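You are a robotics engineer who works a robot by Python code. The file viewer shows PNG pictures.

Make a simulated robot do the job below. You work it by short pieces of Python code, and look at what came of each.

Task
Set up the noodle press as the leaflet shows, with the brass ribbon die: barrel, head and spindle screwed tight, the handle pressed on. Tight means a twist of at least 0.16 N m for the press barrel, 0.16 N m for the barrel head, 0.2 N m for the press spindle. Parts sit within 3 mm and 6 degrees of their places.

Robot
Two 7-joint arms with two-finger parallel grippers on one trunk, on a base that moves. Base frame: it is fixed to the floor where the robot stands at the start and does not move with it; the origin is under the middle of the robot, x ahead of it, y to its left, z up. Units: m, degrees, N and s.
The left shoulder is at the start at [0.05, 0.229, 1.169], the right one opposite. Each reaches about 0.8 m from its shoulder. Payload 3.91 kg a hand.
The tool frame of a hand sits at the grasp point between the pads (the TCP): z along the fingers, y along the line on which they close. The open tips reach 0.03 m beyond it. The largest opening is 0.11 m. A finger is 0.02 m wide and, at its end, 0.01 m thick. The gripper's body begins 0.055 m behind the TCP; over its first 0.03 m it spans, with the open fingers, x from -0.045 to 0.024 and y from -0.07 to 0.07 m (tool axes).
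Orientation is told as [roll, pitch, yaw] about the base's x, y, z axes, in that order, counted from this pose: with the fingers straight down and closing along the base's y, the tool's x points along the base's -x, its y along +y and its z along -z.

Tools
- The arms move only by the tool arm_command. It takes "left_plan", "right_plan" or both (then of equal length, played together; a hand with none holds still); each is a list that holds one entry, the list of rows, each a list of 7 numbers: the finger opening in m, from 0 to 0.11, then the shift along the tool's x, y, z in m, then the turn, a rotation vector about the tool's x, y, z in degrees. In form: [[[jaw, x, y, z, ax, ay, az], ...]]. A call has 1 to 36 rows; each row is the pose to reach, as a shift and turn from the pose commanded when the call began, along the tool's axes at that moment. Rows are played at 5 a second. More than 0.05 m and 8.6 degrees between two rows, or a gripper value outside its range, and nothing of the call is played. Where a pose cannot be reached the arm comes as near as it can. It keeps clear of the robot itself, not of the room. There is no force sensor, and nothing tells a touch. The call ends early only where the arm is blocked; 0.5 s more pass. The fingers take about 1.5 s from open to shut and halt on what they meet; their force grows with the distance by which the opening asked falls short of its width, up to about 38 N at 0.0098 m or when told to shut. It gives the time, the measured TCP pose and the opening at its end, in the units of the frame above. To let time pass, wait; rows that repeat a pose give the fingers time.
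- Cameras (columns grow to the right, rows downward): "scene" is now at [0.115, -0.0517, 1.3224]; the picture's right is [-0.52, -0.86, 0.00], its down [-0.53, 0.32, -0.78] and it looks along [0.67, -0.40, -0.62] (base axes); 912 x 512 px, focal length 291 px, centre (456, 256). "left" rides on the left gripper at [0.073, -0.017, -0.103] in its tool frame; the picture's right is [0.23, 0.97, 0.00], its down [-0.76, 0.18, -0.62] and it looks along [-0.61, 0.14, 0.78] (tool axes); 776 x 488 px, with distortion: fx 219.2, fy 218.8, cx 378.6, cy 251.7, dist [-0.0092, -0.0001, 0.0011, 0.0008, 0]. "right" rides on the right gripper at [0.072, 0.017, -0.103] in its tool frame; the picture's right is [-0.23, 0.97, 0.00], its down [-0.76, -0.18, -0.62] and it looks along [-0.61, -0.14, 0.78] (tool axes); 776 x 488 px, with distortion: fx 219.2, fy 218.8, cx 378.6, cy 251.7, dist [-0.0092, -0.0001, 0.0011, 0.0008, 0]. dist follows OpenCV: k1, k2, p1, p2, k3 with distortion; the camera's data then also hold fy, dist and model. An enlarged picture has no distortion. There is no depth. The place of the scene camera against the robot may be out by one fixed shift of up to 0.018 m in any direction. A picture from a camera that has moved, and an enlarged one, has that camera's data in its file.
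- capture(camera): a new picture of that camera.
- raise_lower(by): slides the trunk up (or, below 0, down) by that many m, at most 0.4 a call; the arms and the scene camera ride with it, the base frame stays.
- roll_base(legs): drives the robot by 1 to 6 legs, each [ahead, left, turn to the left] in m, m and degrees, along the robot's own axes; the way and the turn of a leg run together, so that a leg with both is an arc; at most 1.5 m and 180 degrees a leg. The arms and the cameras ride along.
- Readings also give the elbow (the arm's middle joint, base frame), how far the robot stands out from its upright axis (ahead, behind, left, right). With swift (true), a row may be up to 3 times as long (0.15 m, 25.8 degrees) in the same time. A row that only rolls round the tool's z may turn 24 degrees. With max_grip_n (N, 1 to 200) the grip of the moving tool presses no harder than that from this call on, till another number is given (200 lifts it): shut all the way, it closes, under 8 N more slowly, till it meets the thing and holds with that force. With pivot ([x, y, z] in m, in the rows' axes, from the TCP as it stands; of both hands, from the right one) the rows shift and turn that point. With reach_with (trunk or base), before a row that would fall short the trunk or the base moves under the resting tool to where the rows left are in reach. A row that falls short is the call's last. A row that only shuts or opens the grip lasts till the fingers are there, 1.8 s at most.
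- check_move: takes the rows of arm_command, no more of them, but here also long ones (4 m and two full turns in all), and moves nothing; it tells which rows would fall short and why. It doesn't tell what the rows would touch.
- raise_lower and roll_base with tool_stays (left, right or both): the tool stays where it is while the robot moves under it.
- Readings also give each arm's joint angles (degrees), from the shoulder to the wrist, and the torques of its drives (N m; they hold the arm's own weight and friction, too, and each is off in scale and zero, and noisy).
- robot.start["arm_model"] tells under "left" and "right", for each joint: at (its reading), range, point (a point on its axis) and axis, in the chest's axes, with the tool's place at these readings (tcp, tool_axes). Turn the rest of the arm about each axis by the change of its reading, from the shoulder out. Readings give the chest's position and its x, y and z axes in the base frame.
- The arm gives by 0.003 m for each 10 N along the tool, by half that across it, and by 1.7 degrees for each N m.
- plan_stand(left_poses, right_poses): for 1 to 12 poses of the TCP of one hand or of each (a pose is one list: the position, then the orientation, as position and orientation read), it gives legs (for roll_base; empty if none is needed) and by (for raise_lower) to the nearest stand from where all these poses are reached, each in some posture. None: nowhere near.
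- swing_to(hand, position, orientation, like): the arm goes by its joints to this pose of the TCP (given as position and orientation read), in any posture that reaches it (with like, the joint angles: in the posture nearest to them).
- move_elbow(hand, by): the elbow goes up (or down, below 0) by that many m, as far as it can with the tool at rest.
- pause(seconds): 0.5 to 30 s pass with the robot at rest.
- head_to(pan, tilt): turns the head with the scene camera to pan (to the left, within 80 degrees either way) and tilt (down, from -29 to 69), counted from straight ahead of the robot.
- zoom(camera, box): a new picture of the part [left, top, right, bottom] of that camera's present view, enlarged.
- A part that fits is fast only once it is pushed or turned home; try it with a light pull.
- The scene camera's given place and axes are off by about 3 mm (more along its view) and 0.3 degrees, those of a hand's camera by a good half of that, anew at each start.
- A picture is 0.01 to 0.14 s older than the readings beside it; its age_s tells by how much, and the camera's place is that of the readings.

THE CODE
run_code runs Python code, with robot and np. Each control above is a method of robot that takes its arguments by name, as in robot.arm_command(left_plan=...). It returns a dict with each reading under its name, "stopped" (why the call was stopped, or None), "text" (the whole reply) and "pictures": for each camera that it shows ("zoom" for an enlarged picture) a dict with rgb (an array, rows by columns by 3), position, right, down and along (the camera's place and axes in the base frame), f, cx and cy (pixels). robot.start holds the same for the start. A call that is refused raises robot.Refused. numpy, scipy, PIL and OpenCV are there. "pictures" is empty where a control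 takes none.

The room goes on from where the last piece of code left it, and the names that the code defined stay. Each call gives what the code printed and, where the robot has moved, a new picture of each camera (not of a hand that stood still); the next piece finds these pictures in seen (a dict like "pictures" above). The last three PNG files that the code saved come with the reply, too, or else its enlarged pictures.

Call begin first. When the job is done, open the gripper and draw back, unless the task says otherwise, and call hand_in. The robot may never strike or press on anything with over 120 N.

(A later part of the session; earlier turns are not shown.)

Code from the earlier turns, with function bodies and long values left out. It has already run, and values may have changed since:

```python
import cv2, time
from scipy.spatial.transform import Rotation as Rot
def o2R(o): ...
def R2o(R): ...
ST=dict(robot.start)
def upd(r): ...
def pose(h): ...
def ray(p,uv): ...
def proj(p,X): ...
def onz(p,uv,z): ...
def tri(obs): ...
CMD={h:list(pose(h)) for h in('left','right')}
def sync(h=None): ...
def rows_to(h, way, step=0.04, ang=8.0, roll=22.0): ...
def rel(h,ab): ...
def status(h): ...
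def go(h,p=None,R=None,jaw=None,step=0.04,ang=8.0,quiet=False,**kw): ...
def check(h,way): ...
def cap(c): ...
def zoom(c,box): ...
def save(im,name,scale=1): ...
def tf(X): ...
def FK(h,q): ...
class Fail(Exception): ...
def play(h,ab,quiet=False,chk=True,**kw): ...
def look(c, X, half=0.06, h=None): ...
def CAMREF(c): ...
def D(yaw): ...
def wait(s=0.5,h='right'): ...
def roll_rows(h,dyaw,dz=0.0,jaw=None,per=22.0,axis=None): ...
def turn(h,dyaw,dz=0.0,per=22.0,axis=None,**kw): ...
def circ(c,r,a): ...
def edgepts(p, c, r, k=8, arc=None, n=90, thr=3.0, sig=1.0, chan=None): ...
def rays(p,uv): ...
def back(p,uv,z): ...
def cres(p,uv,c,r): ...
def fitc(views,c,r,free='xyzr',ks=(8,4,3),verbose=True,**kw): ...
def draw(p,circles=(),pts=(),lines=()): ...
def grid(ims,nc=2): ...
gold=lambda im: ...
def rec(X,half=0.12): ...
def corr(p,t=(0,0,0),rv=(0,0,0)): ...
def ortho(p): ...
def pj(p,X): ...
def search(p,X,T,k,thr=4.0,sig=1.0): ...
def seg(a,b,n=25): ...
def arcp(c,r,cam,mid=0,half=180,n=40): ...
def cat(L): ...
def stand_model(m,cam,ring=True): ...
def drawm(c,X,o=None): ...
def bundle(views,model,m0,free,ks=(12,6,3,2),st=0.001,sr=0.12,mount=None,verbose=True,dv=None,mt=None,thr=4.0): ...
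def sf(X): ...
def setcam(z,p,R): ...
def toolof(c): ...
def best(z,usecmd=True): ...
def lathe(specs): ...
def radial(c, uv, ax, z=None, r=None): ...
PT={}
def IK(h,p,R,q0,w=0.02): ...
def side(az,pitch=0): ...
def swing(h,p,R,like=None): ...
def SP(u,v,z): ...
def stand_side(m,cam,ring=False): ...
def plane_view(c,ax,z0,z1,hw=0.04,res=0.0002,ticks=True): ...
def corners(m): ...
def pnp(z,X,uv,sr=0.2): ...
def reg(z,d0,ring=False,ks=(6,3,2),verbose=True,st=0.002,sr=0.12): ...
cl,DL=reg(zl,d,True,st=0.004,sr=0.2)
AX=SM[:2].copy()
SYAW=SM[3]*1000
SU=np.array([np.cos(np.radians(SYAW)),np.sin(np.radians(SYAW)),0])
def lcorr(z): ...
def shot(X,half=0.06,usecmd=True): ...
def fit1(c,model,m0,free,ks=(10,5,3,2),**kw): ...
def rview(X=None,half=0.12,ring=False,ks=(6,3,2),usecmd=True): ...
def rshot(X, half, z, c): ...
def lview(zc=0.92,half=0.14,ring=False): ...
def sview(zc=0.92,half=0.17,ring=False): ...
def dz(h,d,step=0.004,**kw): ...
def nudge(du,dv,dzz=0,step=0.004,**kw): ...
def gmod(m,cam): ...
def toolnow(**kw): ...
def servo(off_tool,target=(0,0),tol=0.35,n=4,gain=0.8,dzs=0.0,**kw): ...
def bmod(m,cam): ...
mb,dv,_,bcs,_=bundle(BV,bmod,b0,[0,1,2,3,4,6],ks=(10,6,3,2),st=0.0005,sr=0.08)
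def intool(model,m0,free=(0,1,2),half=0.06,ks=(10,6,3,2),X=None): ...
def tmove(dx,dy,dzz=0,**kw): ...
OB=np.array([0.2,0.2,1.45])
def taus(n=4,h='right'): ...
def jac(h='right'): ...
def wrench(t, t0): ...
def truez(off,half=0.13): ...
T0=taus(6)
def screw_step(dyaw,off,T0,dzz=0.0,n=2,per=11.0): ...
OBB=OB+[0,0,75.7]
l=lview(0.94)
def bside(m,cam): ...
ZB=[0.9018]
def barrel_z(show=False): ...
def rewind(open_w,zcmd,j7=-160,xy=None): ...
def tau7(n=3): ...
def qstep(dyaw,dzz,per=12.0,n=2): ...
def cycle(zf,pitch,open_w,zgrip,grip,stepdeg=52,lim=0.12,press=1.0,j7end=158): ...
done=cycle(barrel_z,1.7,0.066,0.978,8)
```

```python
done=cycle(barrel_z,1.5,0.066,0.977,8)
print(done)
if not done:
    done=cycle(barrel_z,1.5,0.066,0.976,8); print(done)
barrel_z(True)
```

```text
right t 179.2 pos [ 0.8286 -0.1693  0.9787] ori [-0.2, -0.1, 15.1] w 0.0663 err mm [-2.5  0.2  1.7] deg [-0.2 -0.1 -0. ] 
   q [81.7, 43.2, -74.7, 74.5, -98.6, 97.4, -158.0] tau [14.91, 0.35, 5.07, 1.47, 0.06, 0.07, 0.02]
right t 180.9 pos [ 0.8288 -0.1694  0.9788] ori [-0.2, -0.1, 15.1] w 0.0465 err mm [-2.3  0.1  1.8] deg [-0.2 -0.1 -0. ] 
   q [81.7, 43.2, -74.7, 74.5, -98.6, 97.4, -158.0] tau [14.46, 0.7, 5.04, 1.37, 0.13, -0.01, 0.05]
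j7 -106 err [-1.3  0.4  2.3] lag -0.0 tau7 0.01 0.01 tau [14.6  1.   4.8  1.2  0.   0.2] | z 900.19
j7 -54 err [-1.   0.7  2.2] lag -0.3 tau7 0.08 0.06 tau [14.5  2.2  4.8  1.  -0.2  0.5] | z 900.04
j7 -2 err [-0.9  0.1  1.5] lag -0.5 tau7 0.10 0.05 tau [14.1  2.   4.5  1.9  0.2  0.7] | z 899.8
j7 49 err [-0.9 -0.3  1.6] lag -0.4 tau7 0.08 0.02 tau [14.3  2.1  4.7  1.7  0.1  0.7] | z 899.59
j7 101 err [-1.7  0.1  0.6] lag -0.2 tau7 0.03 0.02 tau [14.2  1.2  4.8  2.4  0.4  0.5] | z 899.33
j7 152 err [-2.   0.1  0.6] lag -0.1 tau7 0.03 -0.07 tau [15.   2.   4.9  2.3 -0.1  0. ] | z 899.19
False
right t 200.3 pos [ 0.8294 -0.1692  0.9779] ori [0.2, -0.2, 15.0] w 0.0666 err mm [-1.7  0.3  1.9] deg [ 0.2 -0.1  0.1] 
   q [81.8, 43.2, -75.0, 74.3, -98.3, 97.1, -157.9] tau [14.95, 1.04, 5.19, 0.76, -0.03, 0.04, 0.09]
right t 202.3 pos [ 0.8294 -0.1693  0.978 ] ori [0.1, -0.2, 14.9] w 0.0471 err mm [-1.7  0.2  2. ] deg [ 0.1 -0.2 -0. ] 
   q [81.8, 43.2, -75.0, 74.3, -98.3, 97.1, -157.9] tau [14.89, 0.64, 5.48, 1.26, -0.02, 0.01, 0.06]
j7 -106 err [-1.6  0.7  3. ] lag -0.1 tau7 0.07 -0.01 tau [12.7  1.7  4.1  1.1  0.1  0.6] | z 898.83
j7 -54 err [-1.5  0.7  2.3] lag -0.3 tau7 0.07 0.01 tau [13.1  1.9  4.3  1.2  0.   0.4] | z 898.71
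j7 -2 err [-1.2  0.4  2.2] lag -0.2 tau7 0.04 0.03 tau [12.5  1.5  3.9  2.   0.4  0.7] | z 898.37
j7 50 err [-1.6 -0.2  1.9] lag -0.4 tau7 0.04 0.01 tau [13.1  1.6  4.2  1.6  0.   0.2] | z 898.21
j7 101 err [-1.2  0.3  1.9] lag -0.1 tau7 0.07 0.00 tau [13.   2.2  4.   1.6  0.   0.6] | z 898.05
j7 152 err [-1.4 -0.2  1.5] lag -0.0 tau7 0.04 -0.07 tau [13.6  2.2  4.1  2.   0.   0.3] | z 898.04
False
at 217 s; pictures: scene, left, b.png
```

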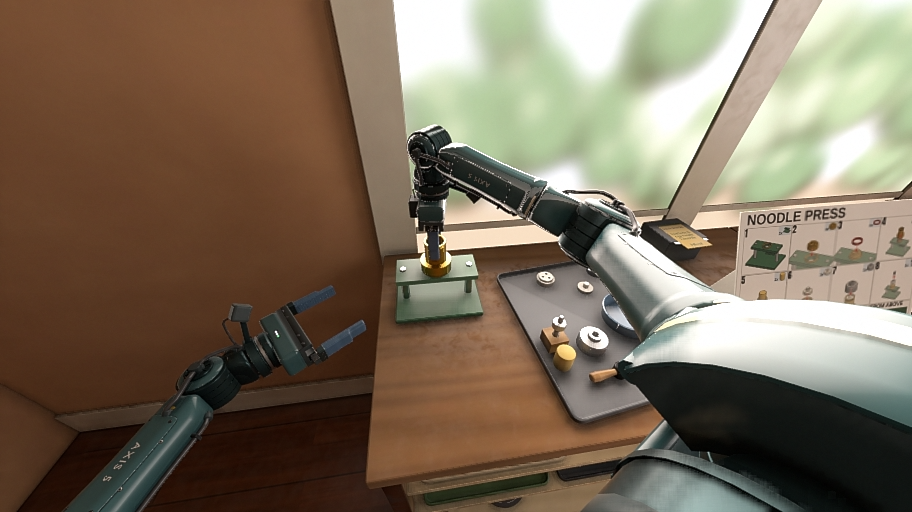

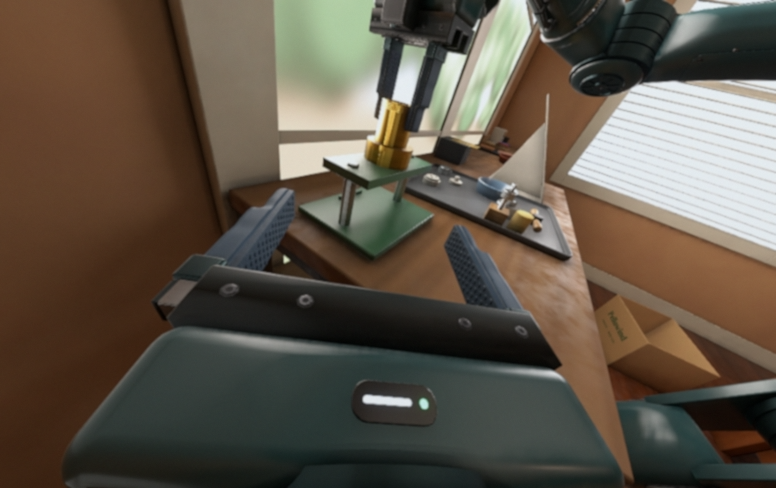

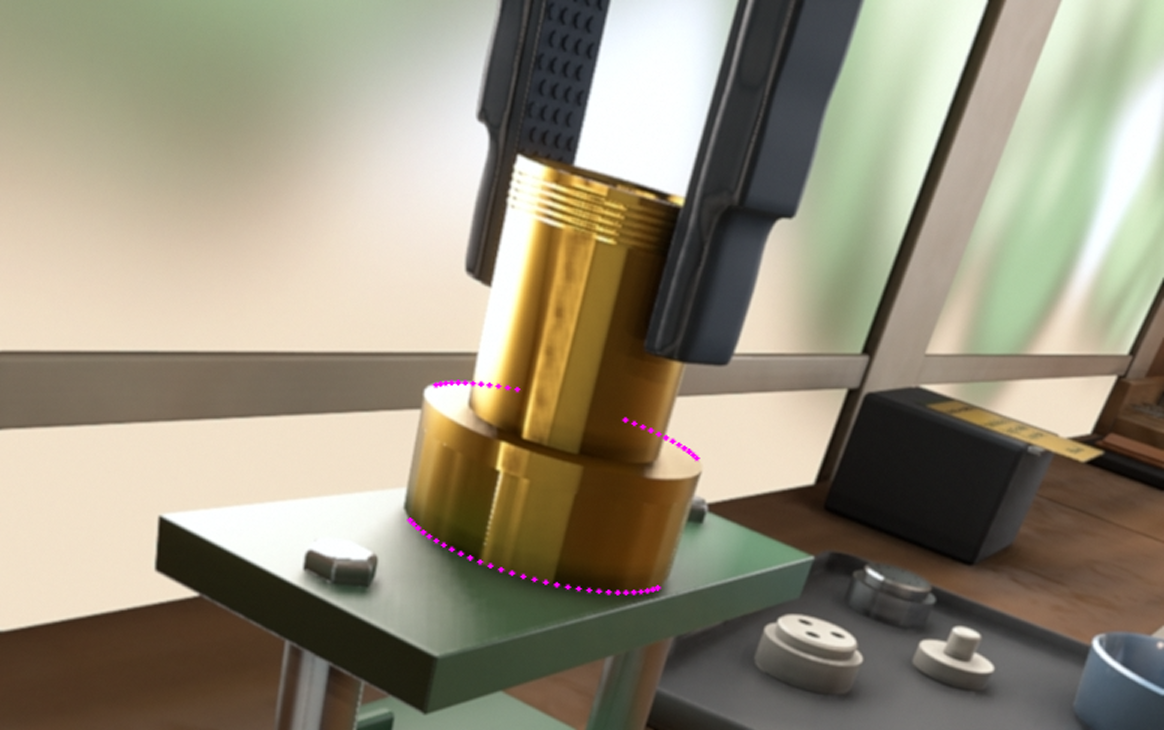

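```python
done=cycle(barrel_z,1.5,0.066,0.975,8,stepdeg=16,lim=0.13,j7end=60)
print(done); barrel_z(True)
```

```text
right t 221.8 pos [ 0.8299 -0.1696  0.9767] ori [0.3, 0.0, 15.1] w 0.0658 err mm [-1.2 -0.1  1.7] deg [0.3 0.1 0.1] 
   q [81.8, 43.2, -75.1, 74.0, -98.1, 97.1, -158.2] tau [15.03, 1.11, 5.05, 1.02, -0.01, 0.07, 0.08]
right t 223.6 pos [ 0.8299 -0.1695  0.9768] ori [0.2, 0.0, 15.0] w 0.0469 err mm [-1.2 -0.   1.8] deg [ 0.2  0.1 -0. ] 
   q [81.8, 43.1, -75.1, 74.0, -98.2, 97.1, -158.1] tau [14.88, 0.88, 4.9, 1.15, -0.17, 0.09, 0.06]
j7 -142 err [-1.3  0.2  2.2] lag -0.0 tau7 -0.04 -0.07 tau [14.4  1.   5.1  1.2  0.   0.1] | z 898.04
j7 -126 err [-1.3  0.4  2.1] lag -0.1 tau7 0.11 0.06 tau [14.7  1.3  5.3  1.1 -0.1  0. ] | z 898.06
j7 -110 err [-0.9 -0.3  2.7] lag 0.1 tau7 0.07 0.09 tau [14.8  1.1  5.   1.  -0.1  0.1] | z 898.06
j7 -94 err [-0.7 -0.2  2.8] lag 0.2 tau7 0.10 0.12 tau [14.4  2.1  5.1  1.1 -0.1  0.5] | z 898.06
j7 -78 err [-0.4 -0.5  2.7] lag 0.1 tau7 0.17 0.20 tau [14.   2.1  4.8  1.1  0.   0.5] | z 898.05
True
at 234 s; pictures: scene, right, left, b.png
```

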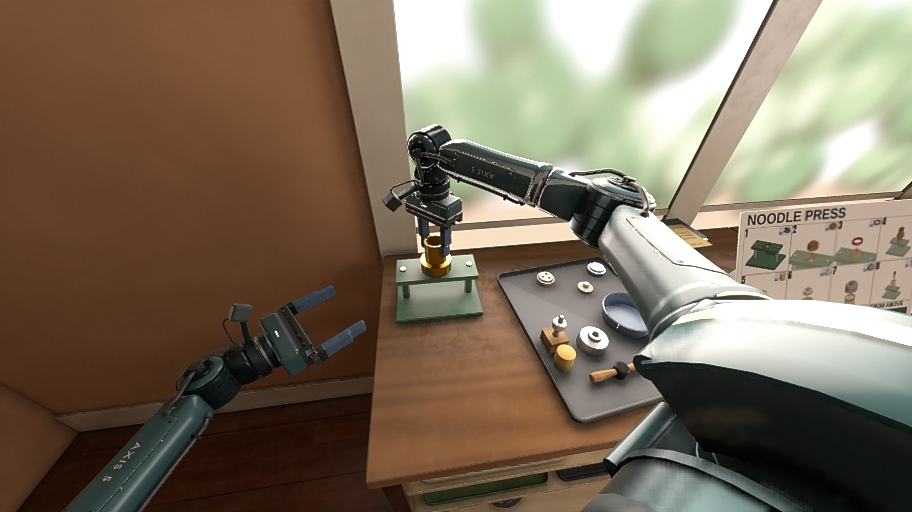

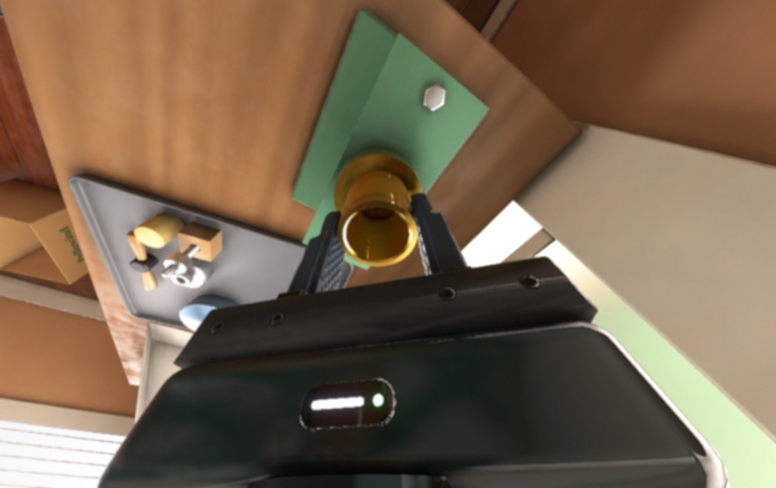

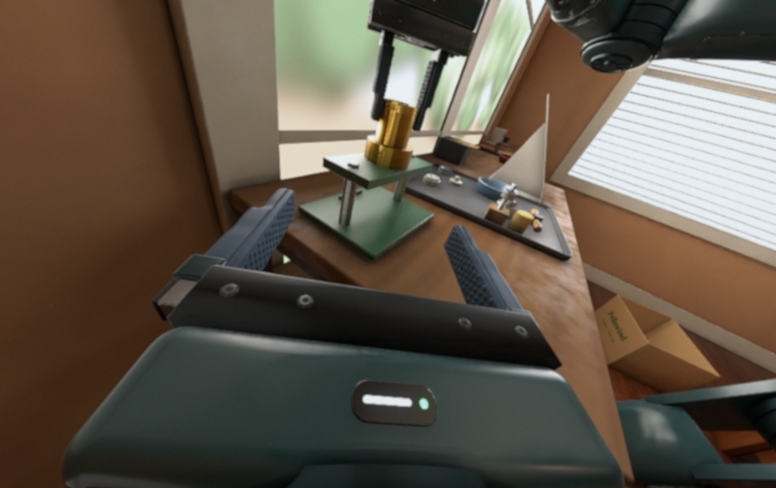

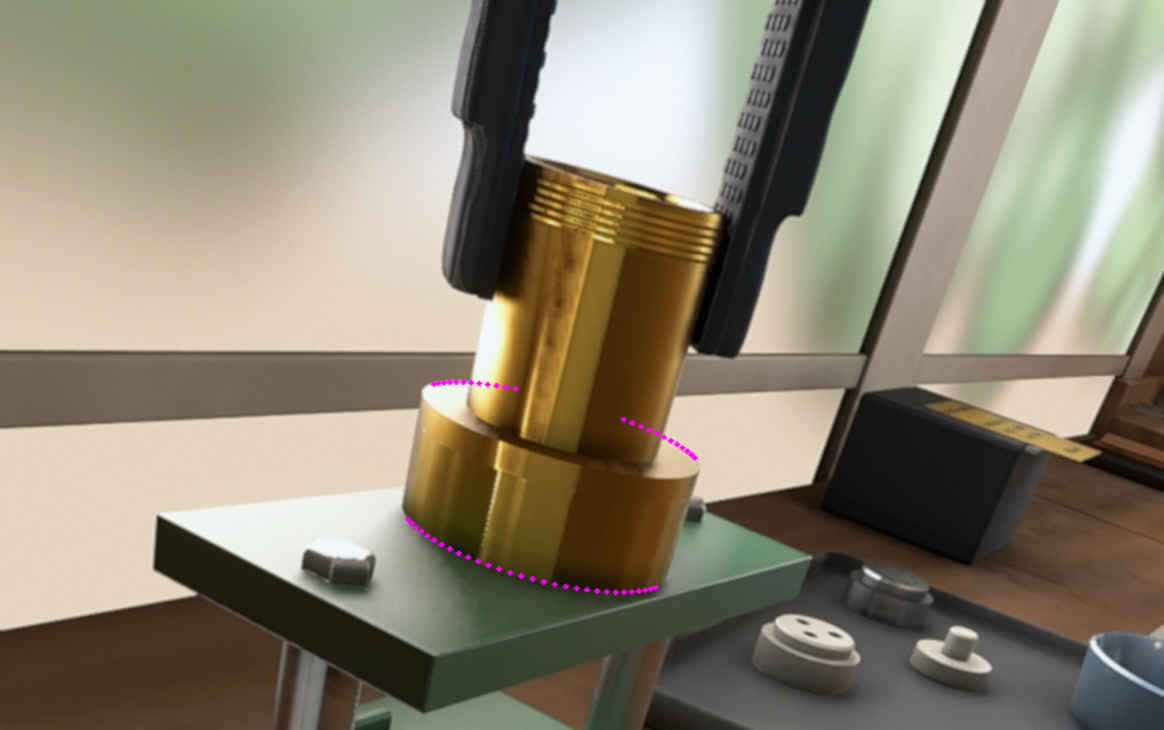

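```python
def unwrap(c,ax,r,z0,z1,half=60,res=0.25,nz=60):
    a0=np.arctan2(c['position'][1]-ax[1],c['position'][0]-ax[0]); a=a0+np.radians(np.arange(-half,half,res)); zz=np.linspace(z1,z0,nz)
    A_,Z_=np.meshgrid(a,zz); X=np.stack([ax[0]+r*np.cos(A_.ravel()),ax[1]+r*np.sin(A_.ravel()),Z_.ravel()],1)
    uv=pj(c,X).astype(np.float32).reshape(*A_.shape,2)
    return cv2.remap(np.ascontiguousarray(c['rgb']),uv[...,0],uv[...,1],cv2.INTER_CUBIC)
def lz(zc,half=0.06):
    l=reg(look('left',[*AX,0.92],0.14),DL,False,verbose=False)[0]
    q=look('left',[*AX,zc],half)
    for k in('position','right','down','along'): q[k]=l[k]
    return q
ims=[unwrap(lz(0.915),AX,0.034,0.898,0.925,res=0.1,nz=110)]
print('tau7',tau7(8))
for i in range(5):
    s,t7=qstep(-4,0,n=6); print(s)
    ims.append(unwrap(lz(0.915),AX,0.034,0.898,0.925,res=0.1,nz=110))
save(grid(ims,1),'a.png')
```

```text
tau7 0.1825
j7 -74 err [-2.9 -0.9  1.1] lag 0.3 tau7 0.27 0.21 tau [14.1  1.2  4.8  1.6  0.3  0.4]
j7 -70 err [-2.   0.7  0.8] lag 0.3 tau7 0.16 0.13 tau [14.1  1.2  4.9  1.7  0.3  0.4]
j7 -66 err [-2.1  1.2  0.7] lag 0.2 tau7 0.09 0.07 tau [14.2  2.4  4.8  1.1 -0.1  0.5]
j7 -62 err [-1.9  0.5  0.6] lag 0.2 tau7 0.07 -0.00 tau [14.1  1.7  4.8  1.6  0.1  0.5]
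j7 -58 err [-1.9  0.7  0.5] lag -0.1 tau7 0.07 -0.02 tau [14.7  1.   5.2  1.7  0.1  0. ]
at 256 s; pictures: scene, right, left, a.png
```

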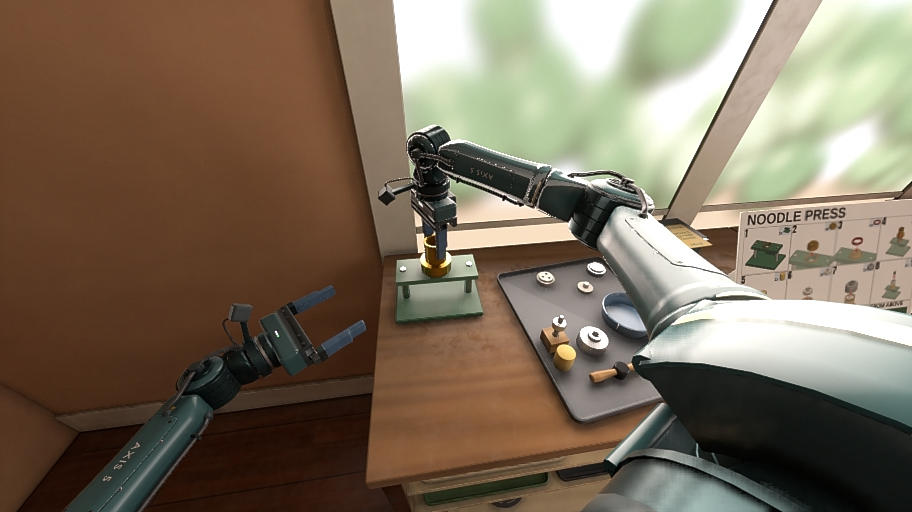

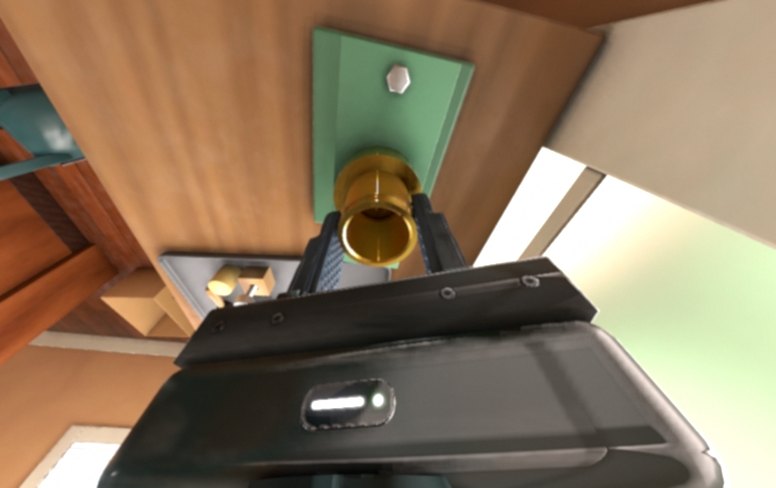

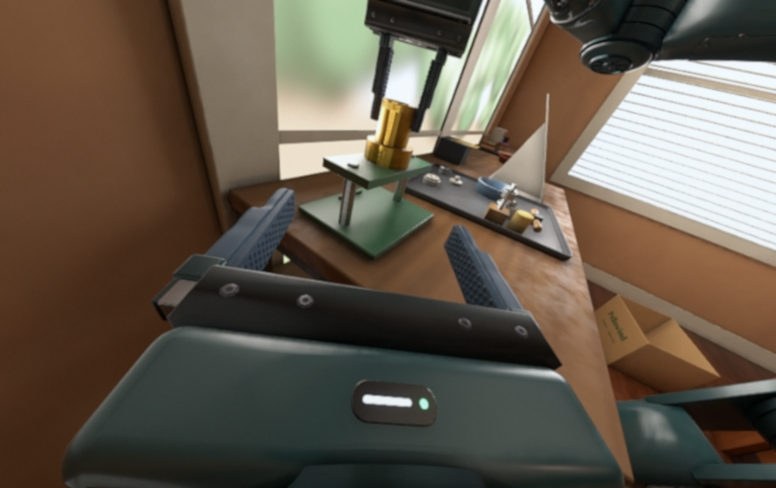

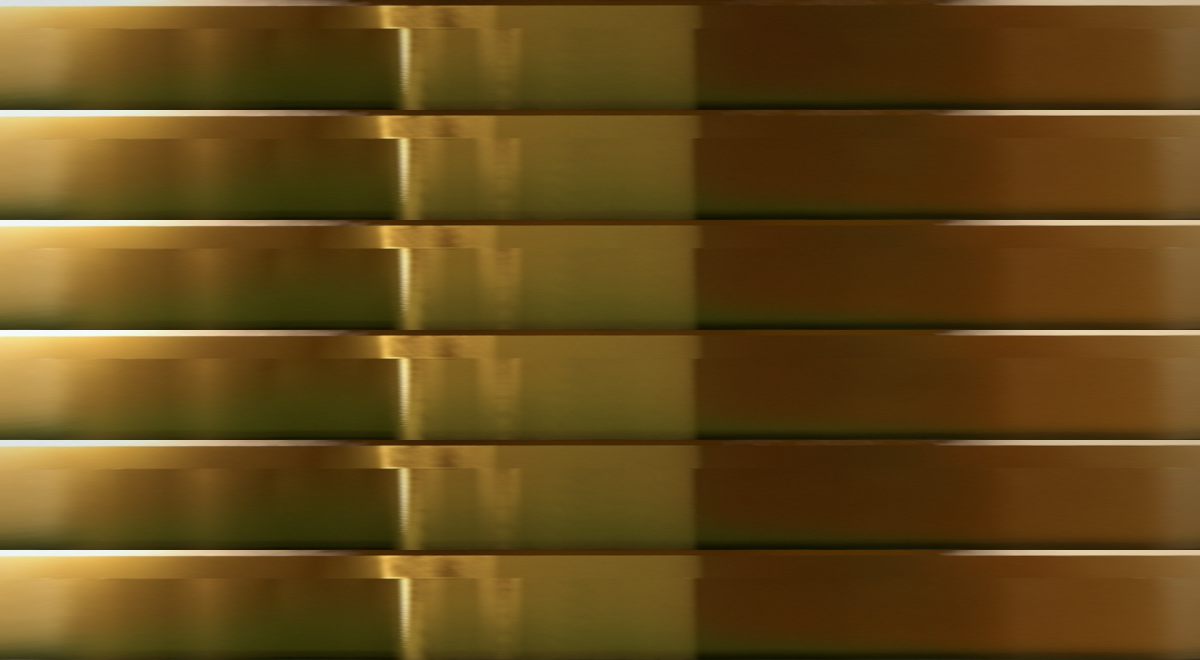

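```python
go('right',jaw=0.0,max_grip_n=16)
ims=[unwrap(lz(0.915),AX,0.034,0.898,0.925,res=0.1,nz=80)]
for i in range(9):
    s,t7=qstep(-3,0,n=4); print(s,ST['right_width'])
    ims.append(unwrap(lz(0.915),AX,0.034,0.898,0.925,res=0.1,nz=80))
    if t7>0.36: break
save(grid(ims,1),'a.png')
s=sview()
```

```text
right t 256.9 pos [ 0.8292 -0.1689  0.9742] ori [0.0, 0.0, -85.2] w 0.0462 err mm [-1.9  0.6  0.5] deg [ 0.   0.  -0.2] 
   q [79.4, 42.4, -71.2, 73.9, -100.9, 98.9, -58.2] tau [14.9, 1.11, 5.0, 1.6, -0.03, 0.12, 0.05]
j7 -55 err [-1.9  0.7  0.4] lag -0.0 tau7 0.13 0.07 tau [14.6  1.1  5.1  1.5  0.1  0.1] 0.0457
j7 -52 err [-1.9  0.8  0.4] lag 0.1 tau7 0.08 0.08 tau [14.6  1.2  5.2  1.4 -0.   0.1] 0.0454
j7 -50 err [-1.9  0.4  0.4] lag 0.9 tau7 0.48 0.41 tau [14.3  2.1  4.8  0.8 -0.   0.5] 0.0456
reg shift [-0.22  0.82 -0.12] [-0.05 -0.01 -0.02] inl 92 / 103
at 265 s; pictures: scene, right, left, a.png
```

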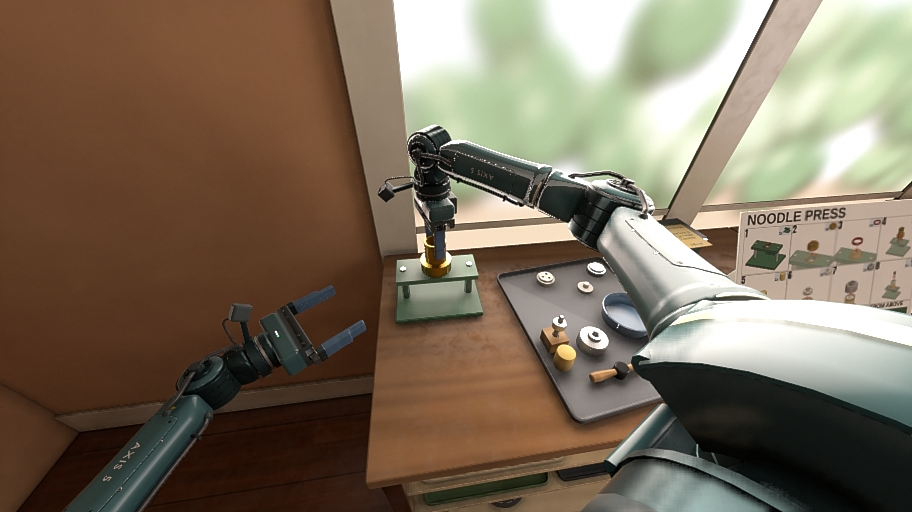

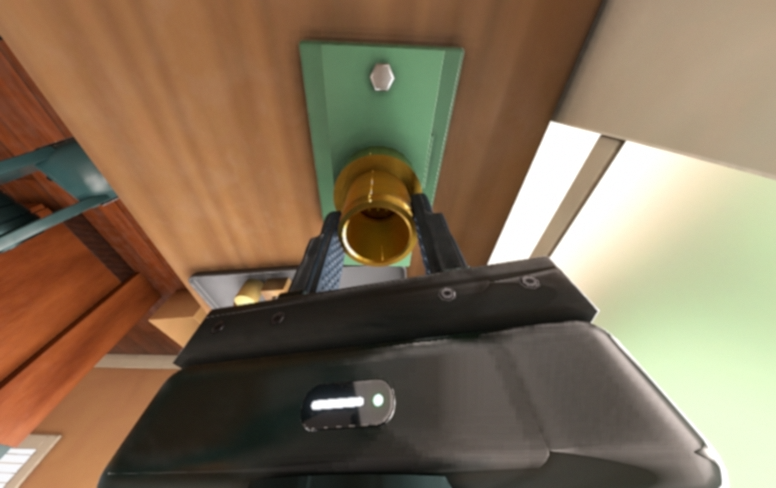

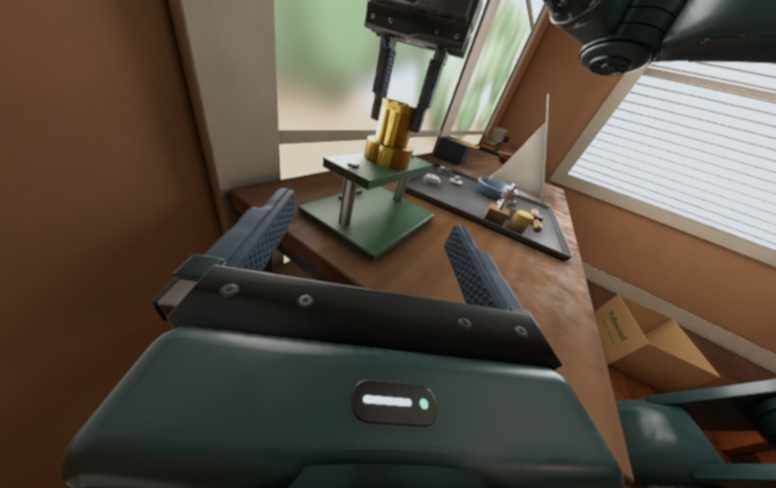

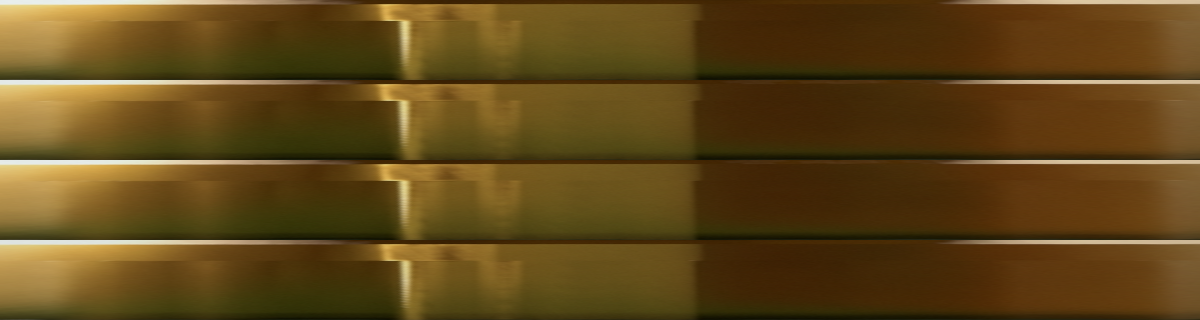

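```python
go('right',jaw=0.066); dz('right',0.06,step=0.02,quiet=True)
print('barrel z',barrel_z())
turn('right',SYAW-R2o(CMD['right'][1])[2],quiet=True)
c,z,d=rview(half=0.13); q=rshot(SP(0,0,0.96),0.06,z,c)
m=fit1(q,bmod,[*AX,0.9737,*mb[3:]],[0,1,2],ks=(8,4,2)); print('barrel mouth',sf(m[:3])); BM=m.copy()
save(drawm(q,bmod(m,q['position'])[0]),'b.png')
Dg=PT['doughtop'].copy(); Dg[2]=0.846
go('right',[0.68,-0.27,1.03],quiet=True)
go('right',[Dg[0],Dg[1],0.99],D(SYAW),jaw=0.056,quiet=True)
go('right',[Dg[0],Dg[1],0.935],step=0.02)
DV=[shot(Dg,0.06)]
turn('right',-90,quiet=True);DV.append(shot(Dg,0.06))
turn('right',-90,quiet=True);DV.append(shot(Dg,0.06))
turn('right',180,quiet=True);DV.append(shot(Dg,0.06))
save(grid([g['rgb'] for g in DV]),'a.png')
```

```text
right t 265.2 pos [ 0.83  -0.169  0.975] ori [0.0, -0.1, -94.1] w 0.0658 err mm [-1.1  0.5  1.3] deg [-0.1  0.  -0.1] 
   q [79.1, 42.4, -70.8, 73.9, -101.1, 99.1, -49.3] tau [14.57, 0.81, 5.16, 1.56, 0.01, -0.01, 0.14]
barrel z 898.04
reg shift [0.11 0.23 0.12] [-0.    0.04  0.01] inl 74 / 103
m [ 830.64 -169.11  972.97   23.45   19.08   50.     34.05] n [83] mad px 0.18 
barrel mouth [[ -0.2   0.2 973. ]]
right t 272.3 pos [ 0.5534 -0.3175  0.9357] ori [0.1, 0.1, -18.4] w 0.0556 err mm [-0.4 -0.6  0.7] deg [0.1 0.1 0.1] 
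   q [65.7, 104.6, -77.2, 132.9, -92.9, 78.0, -124.9] tau [3.07, 4.34, 4.25, 1.06, -0.1, -0.1, 0.06]
at 278 s; pictures: scene, right, left, b.png, a.png
```

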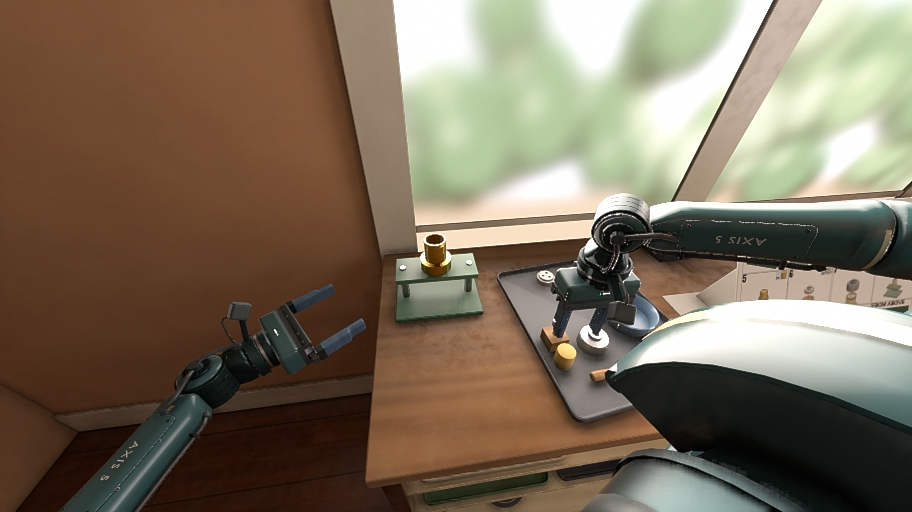

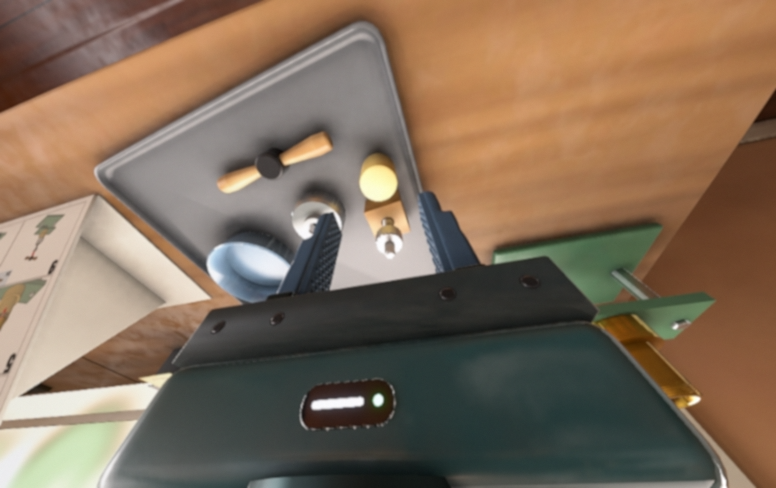

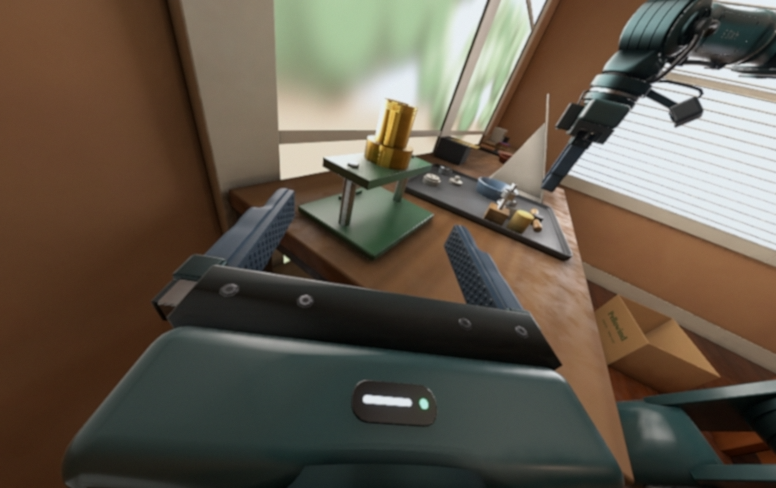

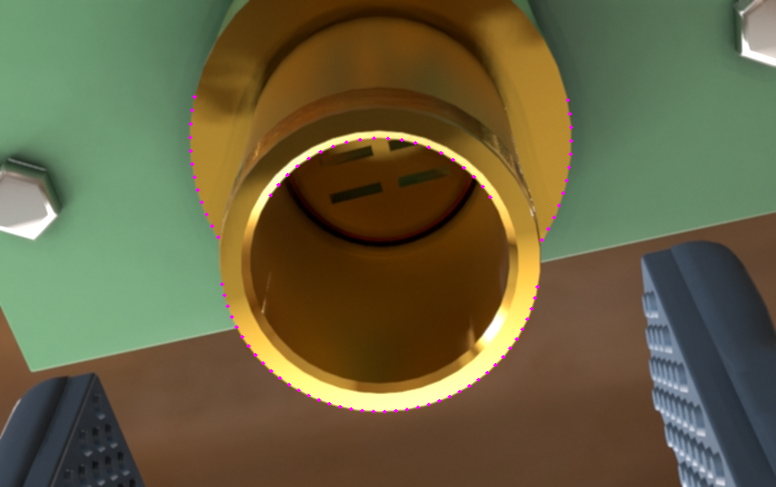

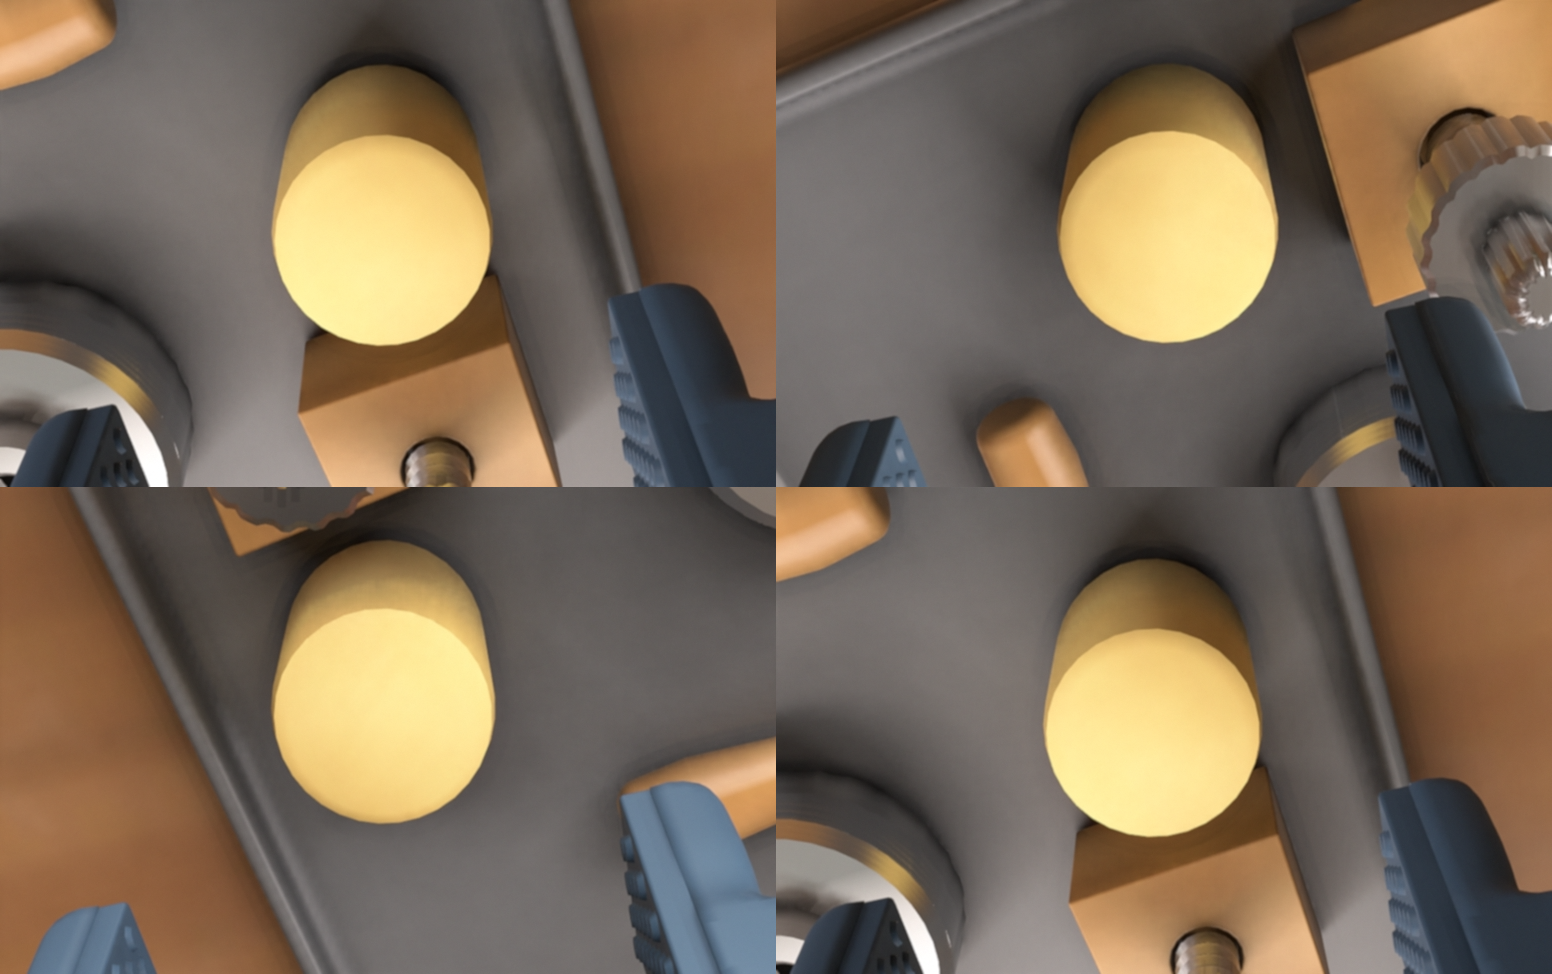

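```python
X,e=tri([(DV[0],(382,240)),(DV[1],(1168-776,237)),(DV[2],(384,716-488))]);print(X,e)
dmod=lathe([(0,178)])
md,dv,_,dcs,_=bundle(DV,dmod,[*X,0.017],range(4),ks=(8,5,3,2),st=0.0005,sr=0.08)
go('right',[md[0]+0.0005,md[1],md[2]+0.021],step=0.015)
o,m,c=intool(dmod,md)
l=lcorr(look('left',md[:3],0.12))
save(grid([drawm(c,dmod(m,c['position'])[0]),plane_view(l,md,0.80,0.87,0.05,res=0.00015)]),'a.png')
```

```text
[ 0.5554 -0.3176  0.8436] [0.00026179654608323924, 0.00015497942922303623, 0.000278221506104364]
m [ 555.36 -317.55  846.11   16.77] n [35, 35, 35, 35] mad px 0.15 
right t 279.2 pos [ 0.5547 -0.3182  0.8666] ori [0.1, -0.1, -18.4] w 0.0556 err mm [-1.2 -0.7 -0.5] deg [ 0.1 -0.1  0.1] 
   q [55.4, 100.2, -81.5, 129.3, -102.3, 66.5, -122.2] tau [3.67, 5.82, 4.18, 1.61, 0.02, 0.0, 0.06]
m [ 555.5  -317.11  846.19   16.77] n [36] mad px 0.14 
in tool [ 0.24  0.81 20.37]
at 279 s; pictures: scene, right, a.png
```

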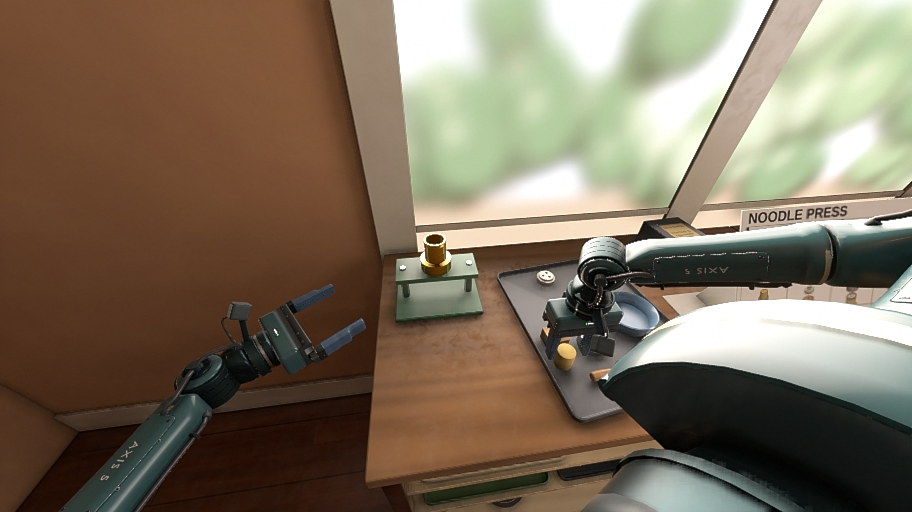

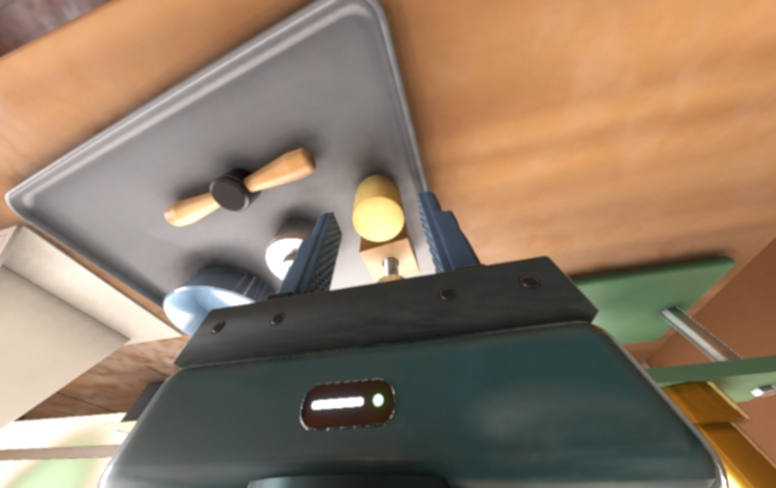

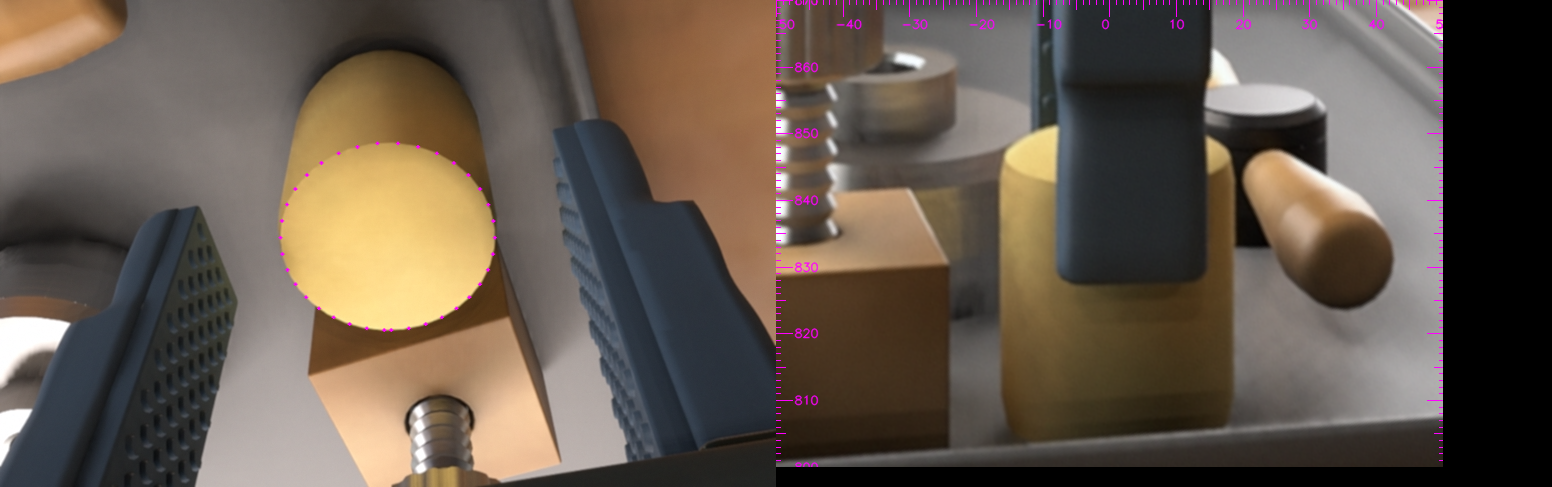

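```python
tmove(0.2,0.4,0.5,quiet=True)
go('right',jaw=0.0,max_grip_n=6); wait(0.5)
o,m,c=intool(dmod,m)
dz('right',0.015,step=0.008,quiet=True)
go('right',[md[0],md[1],0.97],step=0.03,quiet=True)
go('right',[0.66,-0.27,1.06],step=0.03,quiet=True)
go('right',[*AX,1.06],step=0.03,quiet=True)
go('right',[*AX,1.042],step=0.01)
X,tp,tR=truez(o); print(X)
o,m,c=intool(dmod,[*(tp+tR@o/1000),m[3]]); OD=o.copy()
l=lview(0.96,0.16); s=sview(0.96,0.19)
save(grid([plane_view(l,AX,0.94,1.04,0.04,res=0.00016),plane_view(s,AX,0.94,1.04,0.04,res=0.00016)]),'a.png')
```

```text
right t 281.7 pos [ 0.555  -0.3173  0.8669] ori [0.1, -0.2, -18.4] w 0.033 err mm [-0.8 -0.2  0.3] deg [ 0.  -0.2  0.1] 
   q [55.5, 100.1, -81.4, 129.4, -102.4, 66.6, -122.0] tau [3.26, 5.49, 4.13, 1.4, -0.03, 0.01, 0.05]
right t 282.2 pos [ 0.555  -0.3173  0.8669] ori [0.1, -0.2, -18.4] w 0.033 err mm [-0.8 -0.2  0.3] deg [ 0.  -0.2  0.1] 
   q [55.5, 100.1, -81.4, 129.4, -102.4, 66.6, -122.0] tau [3.45, 5.57, 4.03, 1.32, 0.0, 0.04, 0.04]
m [ 555.26 -317.2   846.23   16.77] n [33] mad px 0.17 
in tool [ 0.28  0.26 20.65]
right t 288.5 pos [ 0.8293 -0.169   1.043 ] ori [0.0, -0.2, -18.4] w 0.033 err mm [-1.4  0.4  1. ] deg [-0.1 -0.2  0.1] 
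   q [87.5, 42.1, -72.4, 72.8, -96.8, 104.5, -124.8] tau [14.27, 0.64, 5.27, 1.47, -0.04, -0.07, 0.08]
[  -1.3   -0.5 1021.9]
m [ 829.8  -168.63 1021.73   16.77] n [29] mad px 0.14 
in tool [ 0.26  0.24 20.61]
reg shift [ 0.65 -1.22 -0.06] [0.06 0.15 0.05] inl 63 / 117
reg shift [-0.11  0.67 -0.11] [-0.04 -0.01 -0.01] inl 90 / 103
at 289 s; pictures: scene, right, a.png
```

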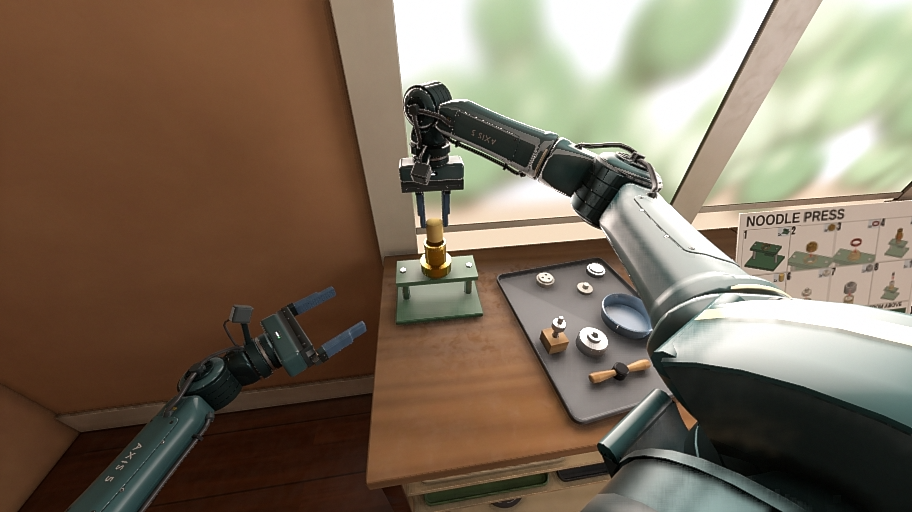

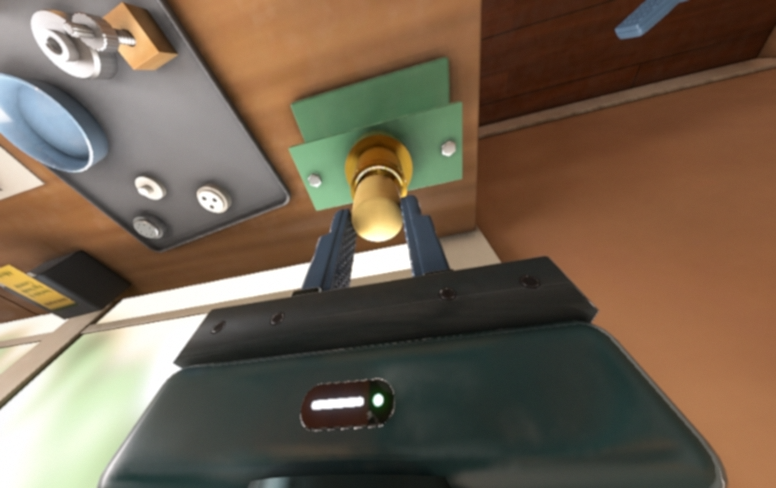

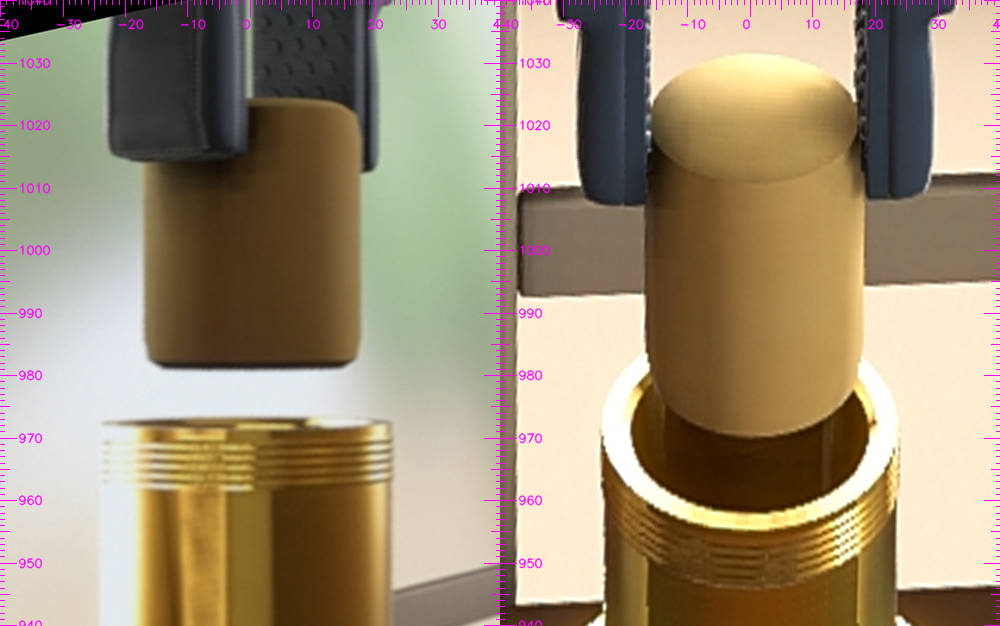

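```python
nudge(0.9,0.5,-6); print(truez(OD)[0])
nudge(0,0,-17,step=0.005); X=truez(OD)[0];print(X)
nudge(-0.5*X[0],-0.5*X[1],-15.8,step=0.005); print(truez(OD)[0])
l=lview(0.96,0.16); a=plane_view(l,AX,0.94,1.04,0.04,res=0.0002)
go('right',jaw=0.05); wait(1.0); dz('right',0.035,step=0.015,quiet=True)
c,z,d=rview(half=0.13); q=rshot(SP(0,0,0.96),0.05,z,c); s=sview(0.96,0.19)
save(grid([a,q['rgb'],plane_view(s,AX,0.92,1.02,0.04,res=0.0002)],3),'a.png')
```

```text
right t 289.3 pos [ 0.8298 -0.1709  1.0373] ori [0.0, -0.2, -18.4] w 0.033 err mm [-1.9 -1.7  1.3] deg [-0.1 -0.2  0.1] 
   q [86.9, 42.1, -72.6, 72.8, -97.0, 103.8, -124.9] tau [14.46, -0.06, 5.14, 0.97, -0.06, -0.09, 0.0]
[  -0.5   -0.2 1016.2]
right t 290.4 pos [ 0.831  -0.1698  1.0192] ori [0.0, -0.1, -18.4] w 0.033 err mm [-0.7 -0.6  0.2] deg [-0.  -0.1  0.1] 
   q [85.3, 42.4, -73.1, 73.3, -97.5, 102.0, -124.8] tau [15.1, 1.2, 5.42, 1.43, -0.04, 0.02, 0.08]
[ -0.3   0.1 999.4]
right t 291.5 pos [ 0.8312 -0.1705  1.0045] ori [0.0, -0.1, -18.4] w 0.033 err mm [-0.7 -1.2  1.3] deg [-0.  -0.1  0.1] 
   q [83.7, 42.6, -73.5, 73.5, -98.2, 100.2, -124.9] tau [14.8, 0.34, 5.14, 1.09, -0.02, -0.01, 0.02]
[  0.5  -0.3 983.4]
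reg shift [ 0.51 -1.05  0.07] [0.06 0.14 0.05] inl 65 / 117
right t 292.3 pos [ 0.8313 -0.1704  1.0044] ori [0.0, -0.1, -18.4] w 0.0502 err mm [-0.6 -1.1  1.2] deg [-0.  -0.1  0.1] 
   q [83.7, 42.6, -73.5, 73.4, -98.2, 100.2, -124.9] tau [14.75, 0.56, 5.08, 1.55, 0.01, 0.03, 0.04]
right t 293.3 pos [ 0.8313 -0.1704  1.0045] ori [0.0, -0.1, -18.4] w 0.0502 err mm [-0.6 -1.1  1.3] deg [-0.  -0.1  0.1] 
   q [83.7, 42.6, -73.5, 73.4, -98.2, 100.2, -124.9] tau [14.8, 0.49, 5.15, 1.56, 0.05, 0.04, 0.04]
reg shift [ 0.01 -0.1   0.35] [-0.02  0.03  0.  ] inl 73 / 103
reg shift [-0.21  0.65 -0.05] [-0.04 -0.01 -0.01] inl 90 / 103
at 294 s; pictures: scene, right
```

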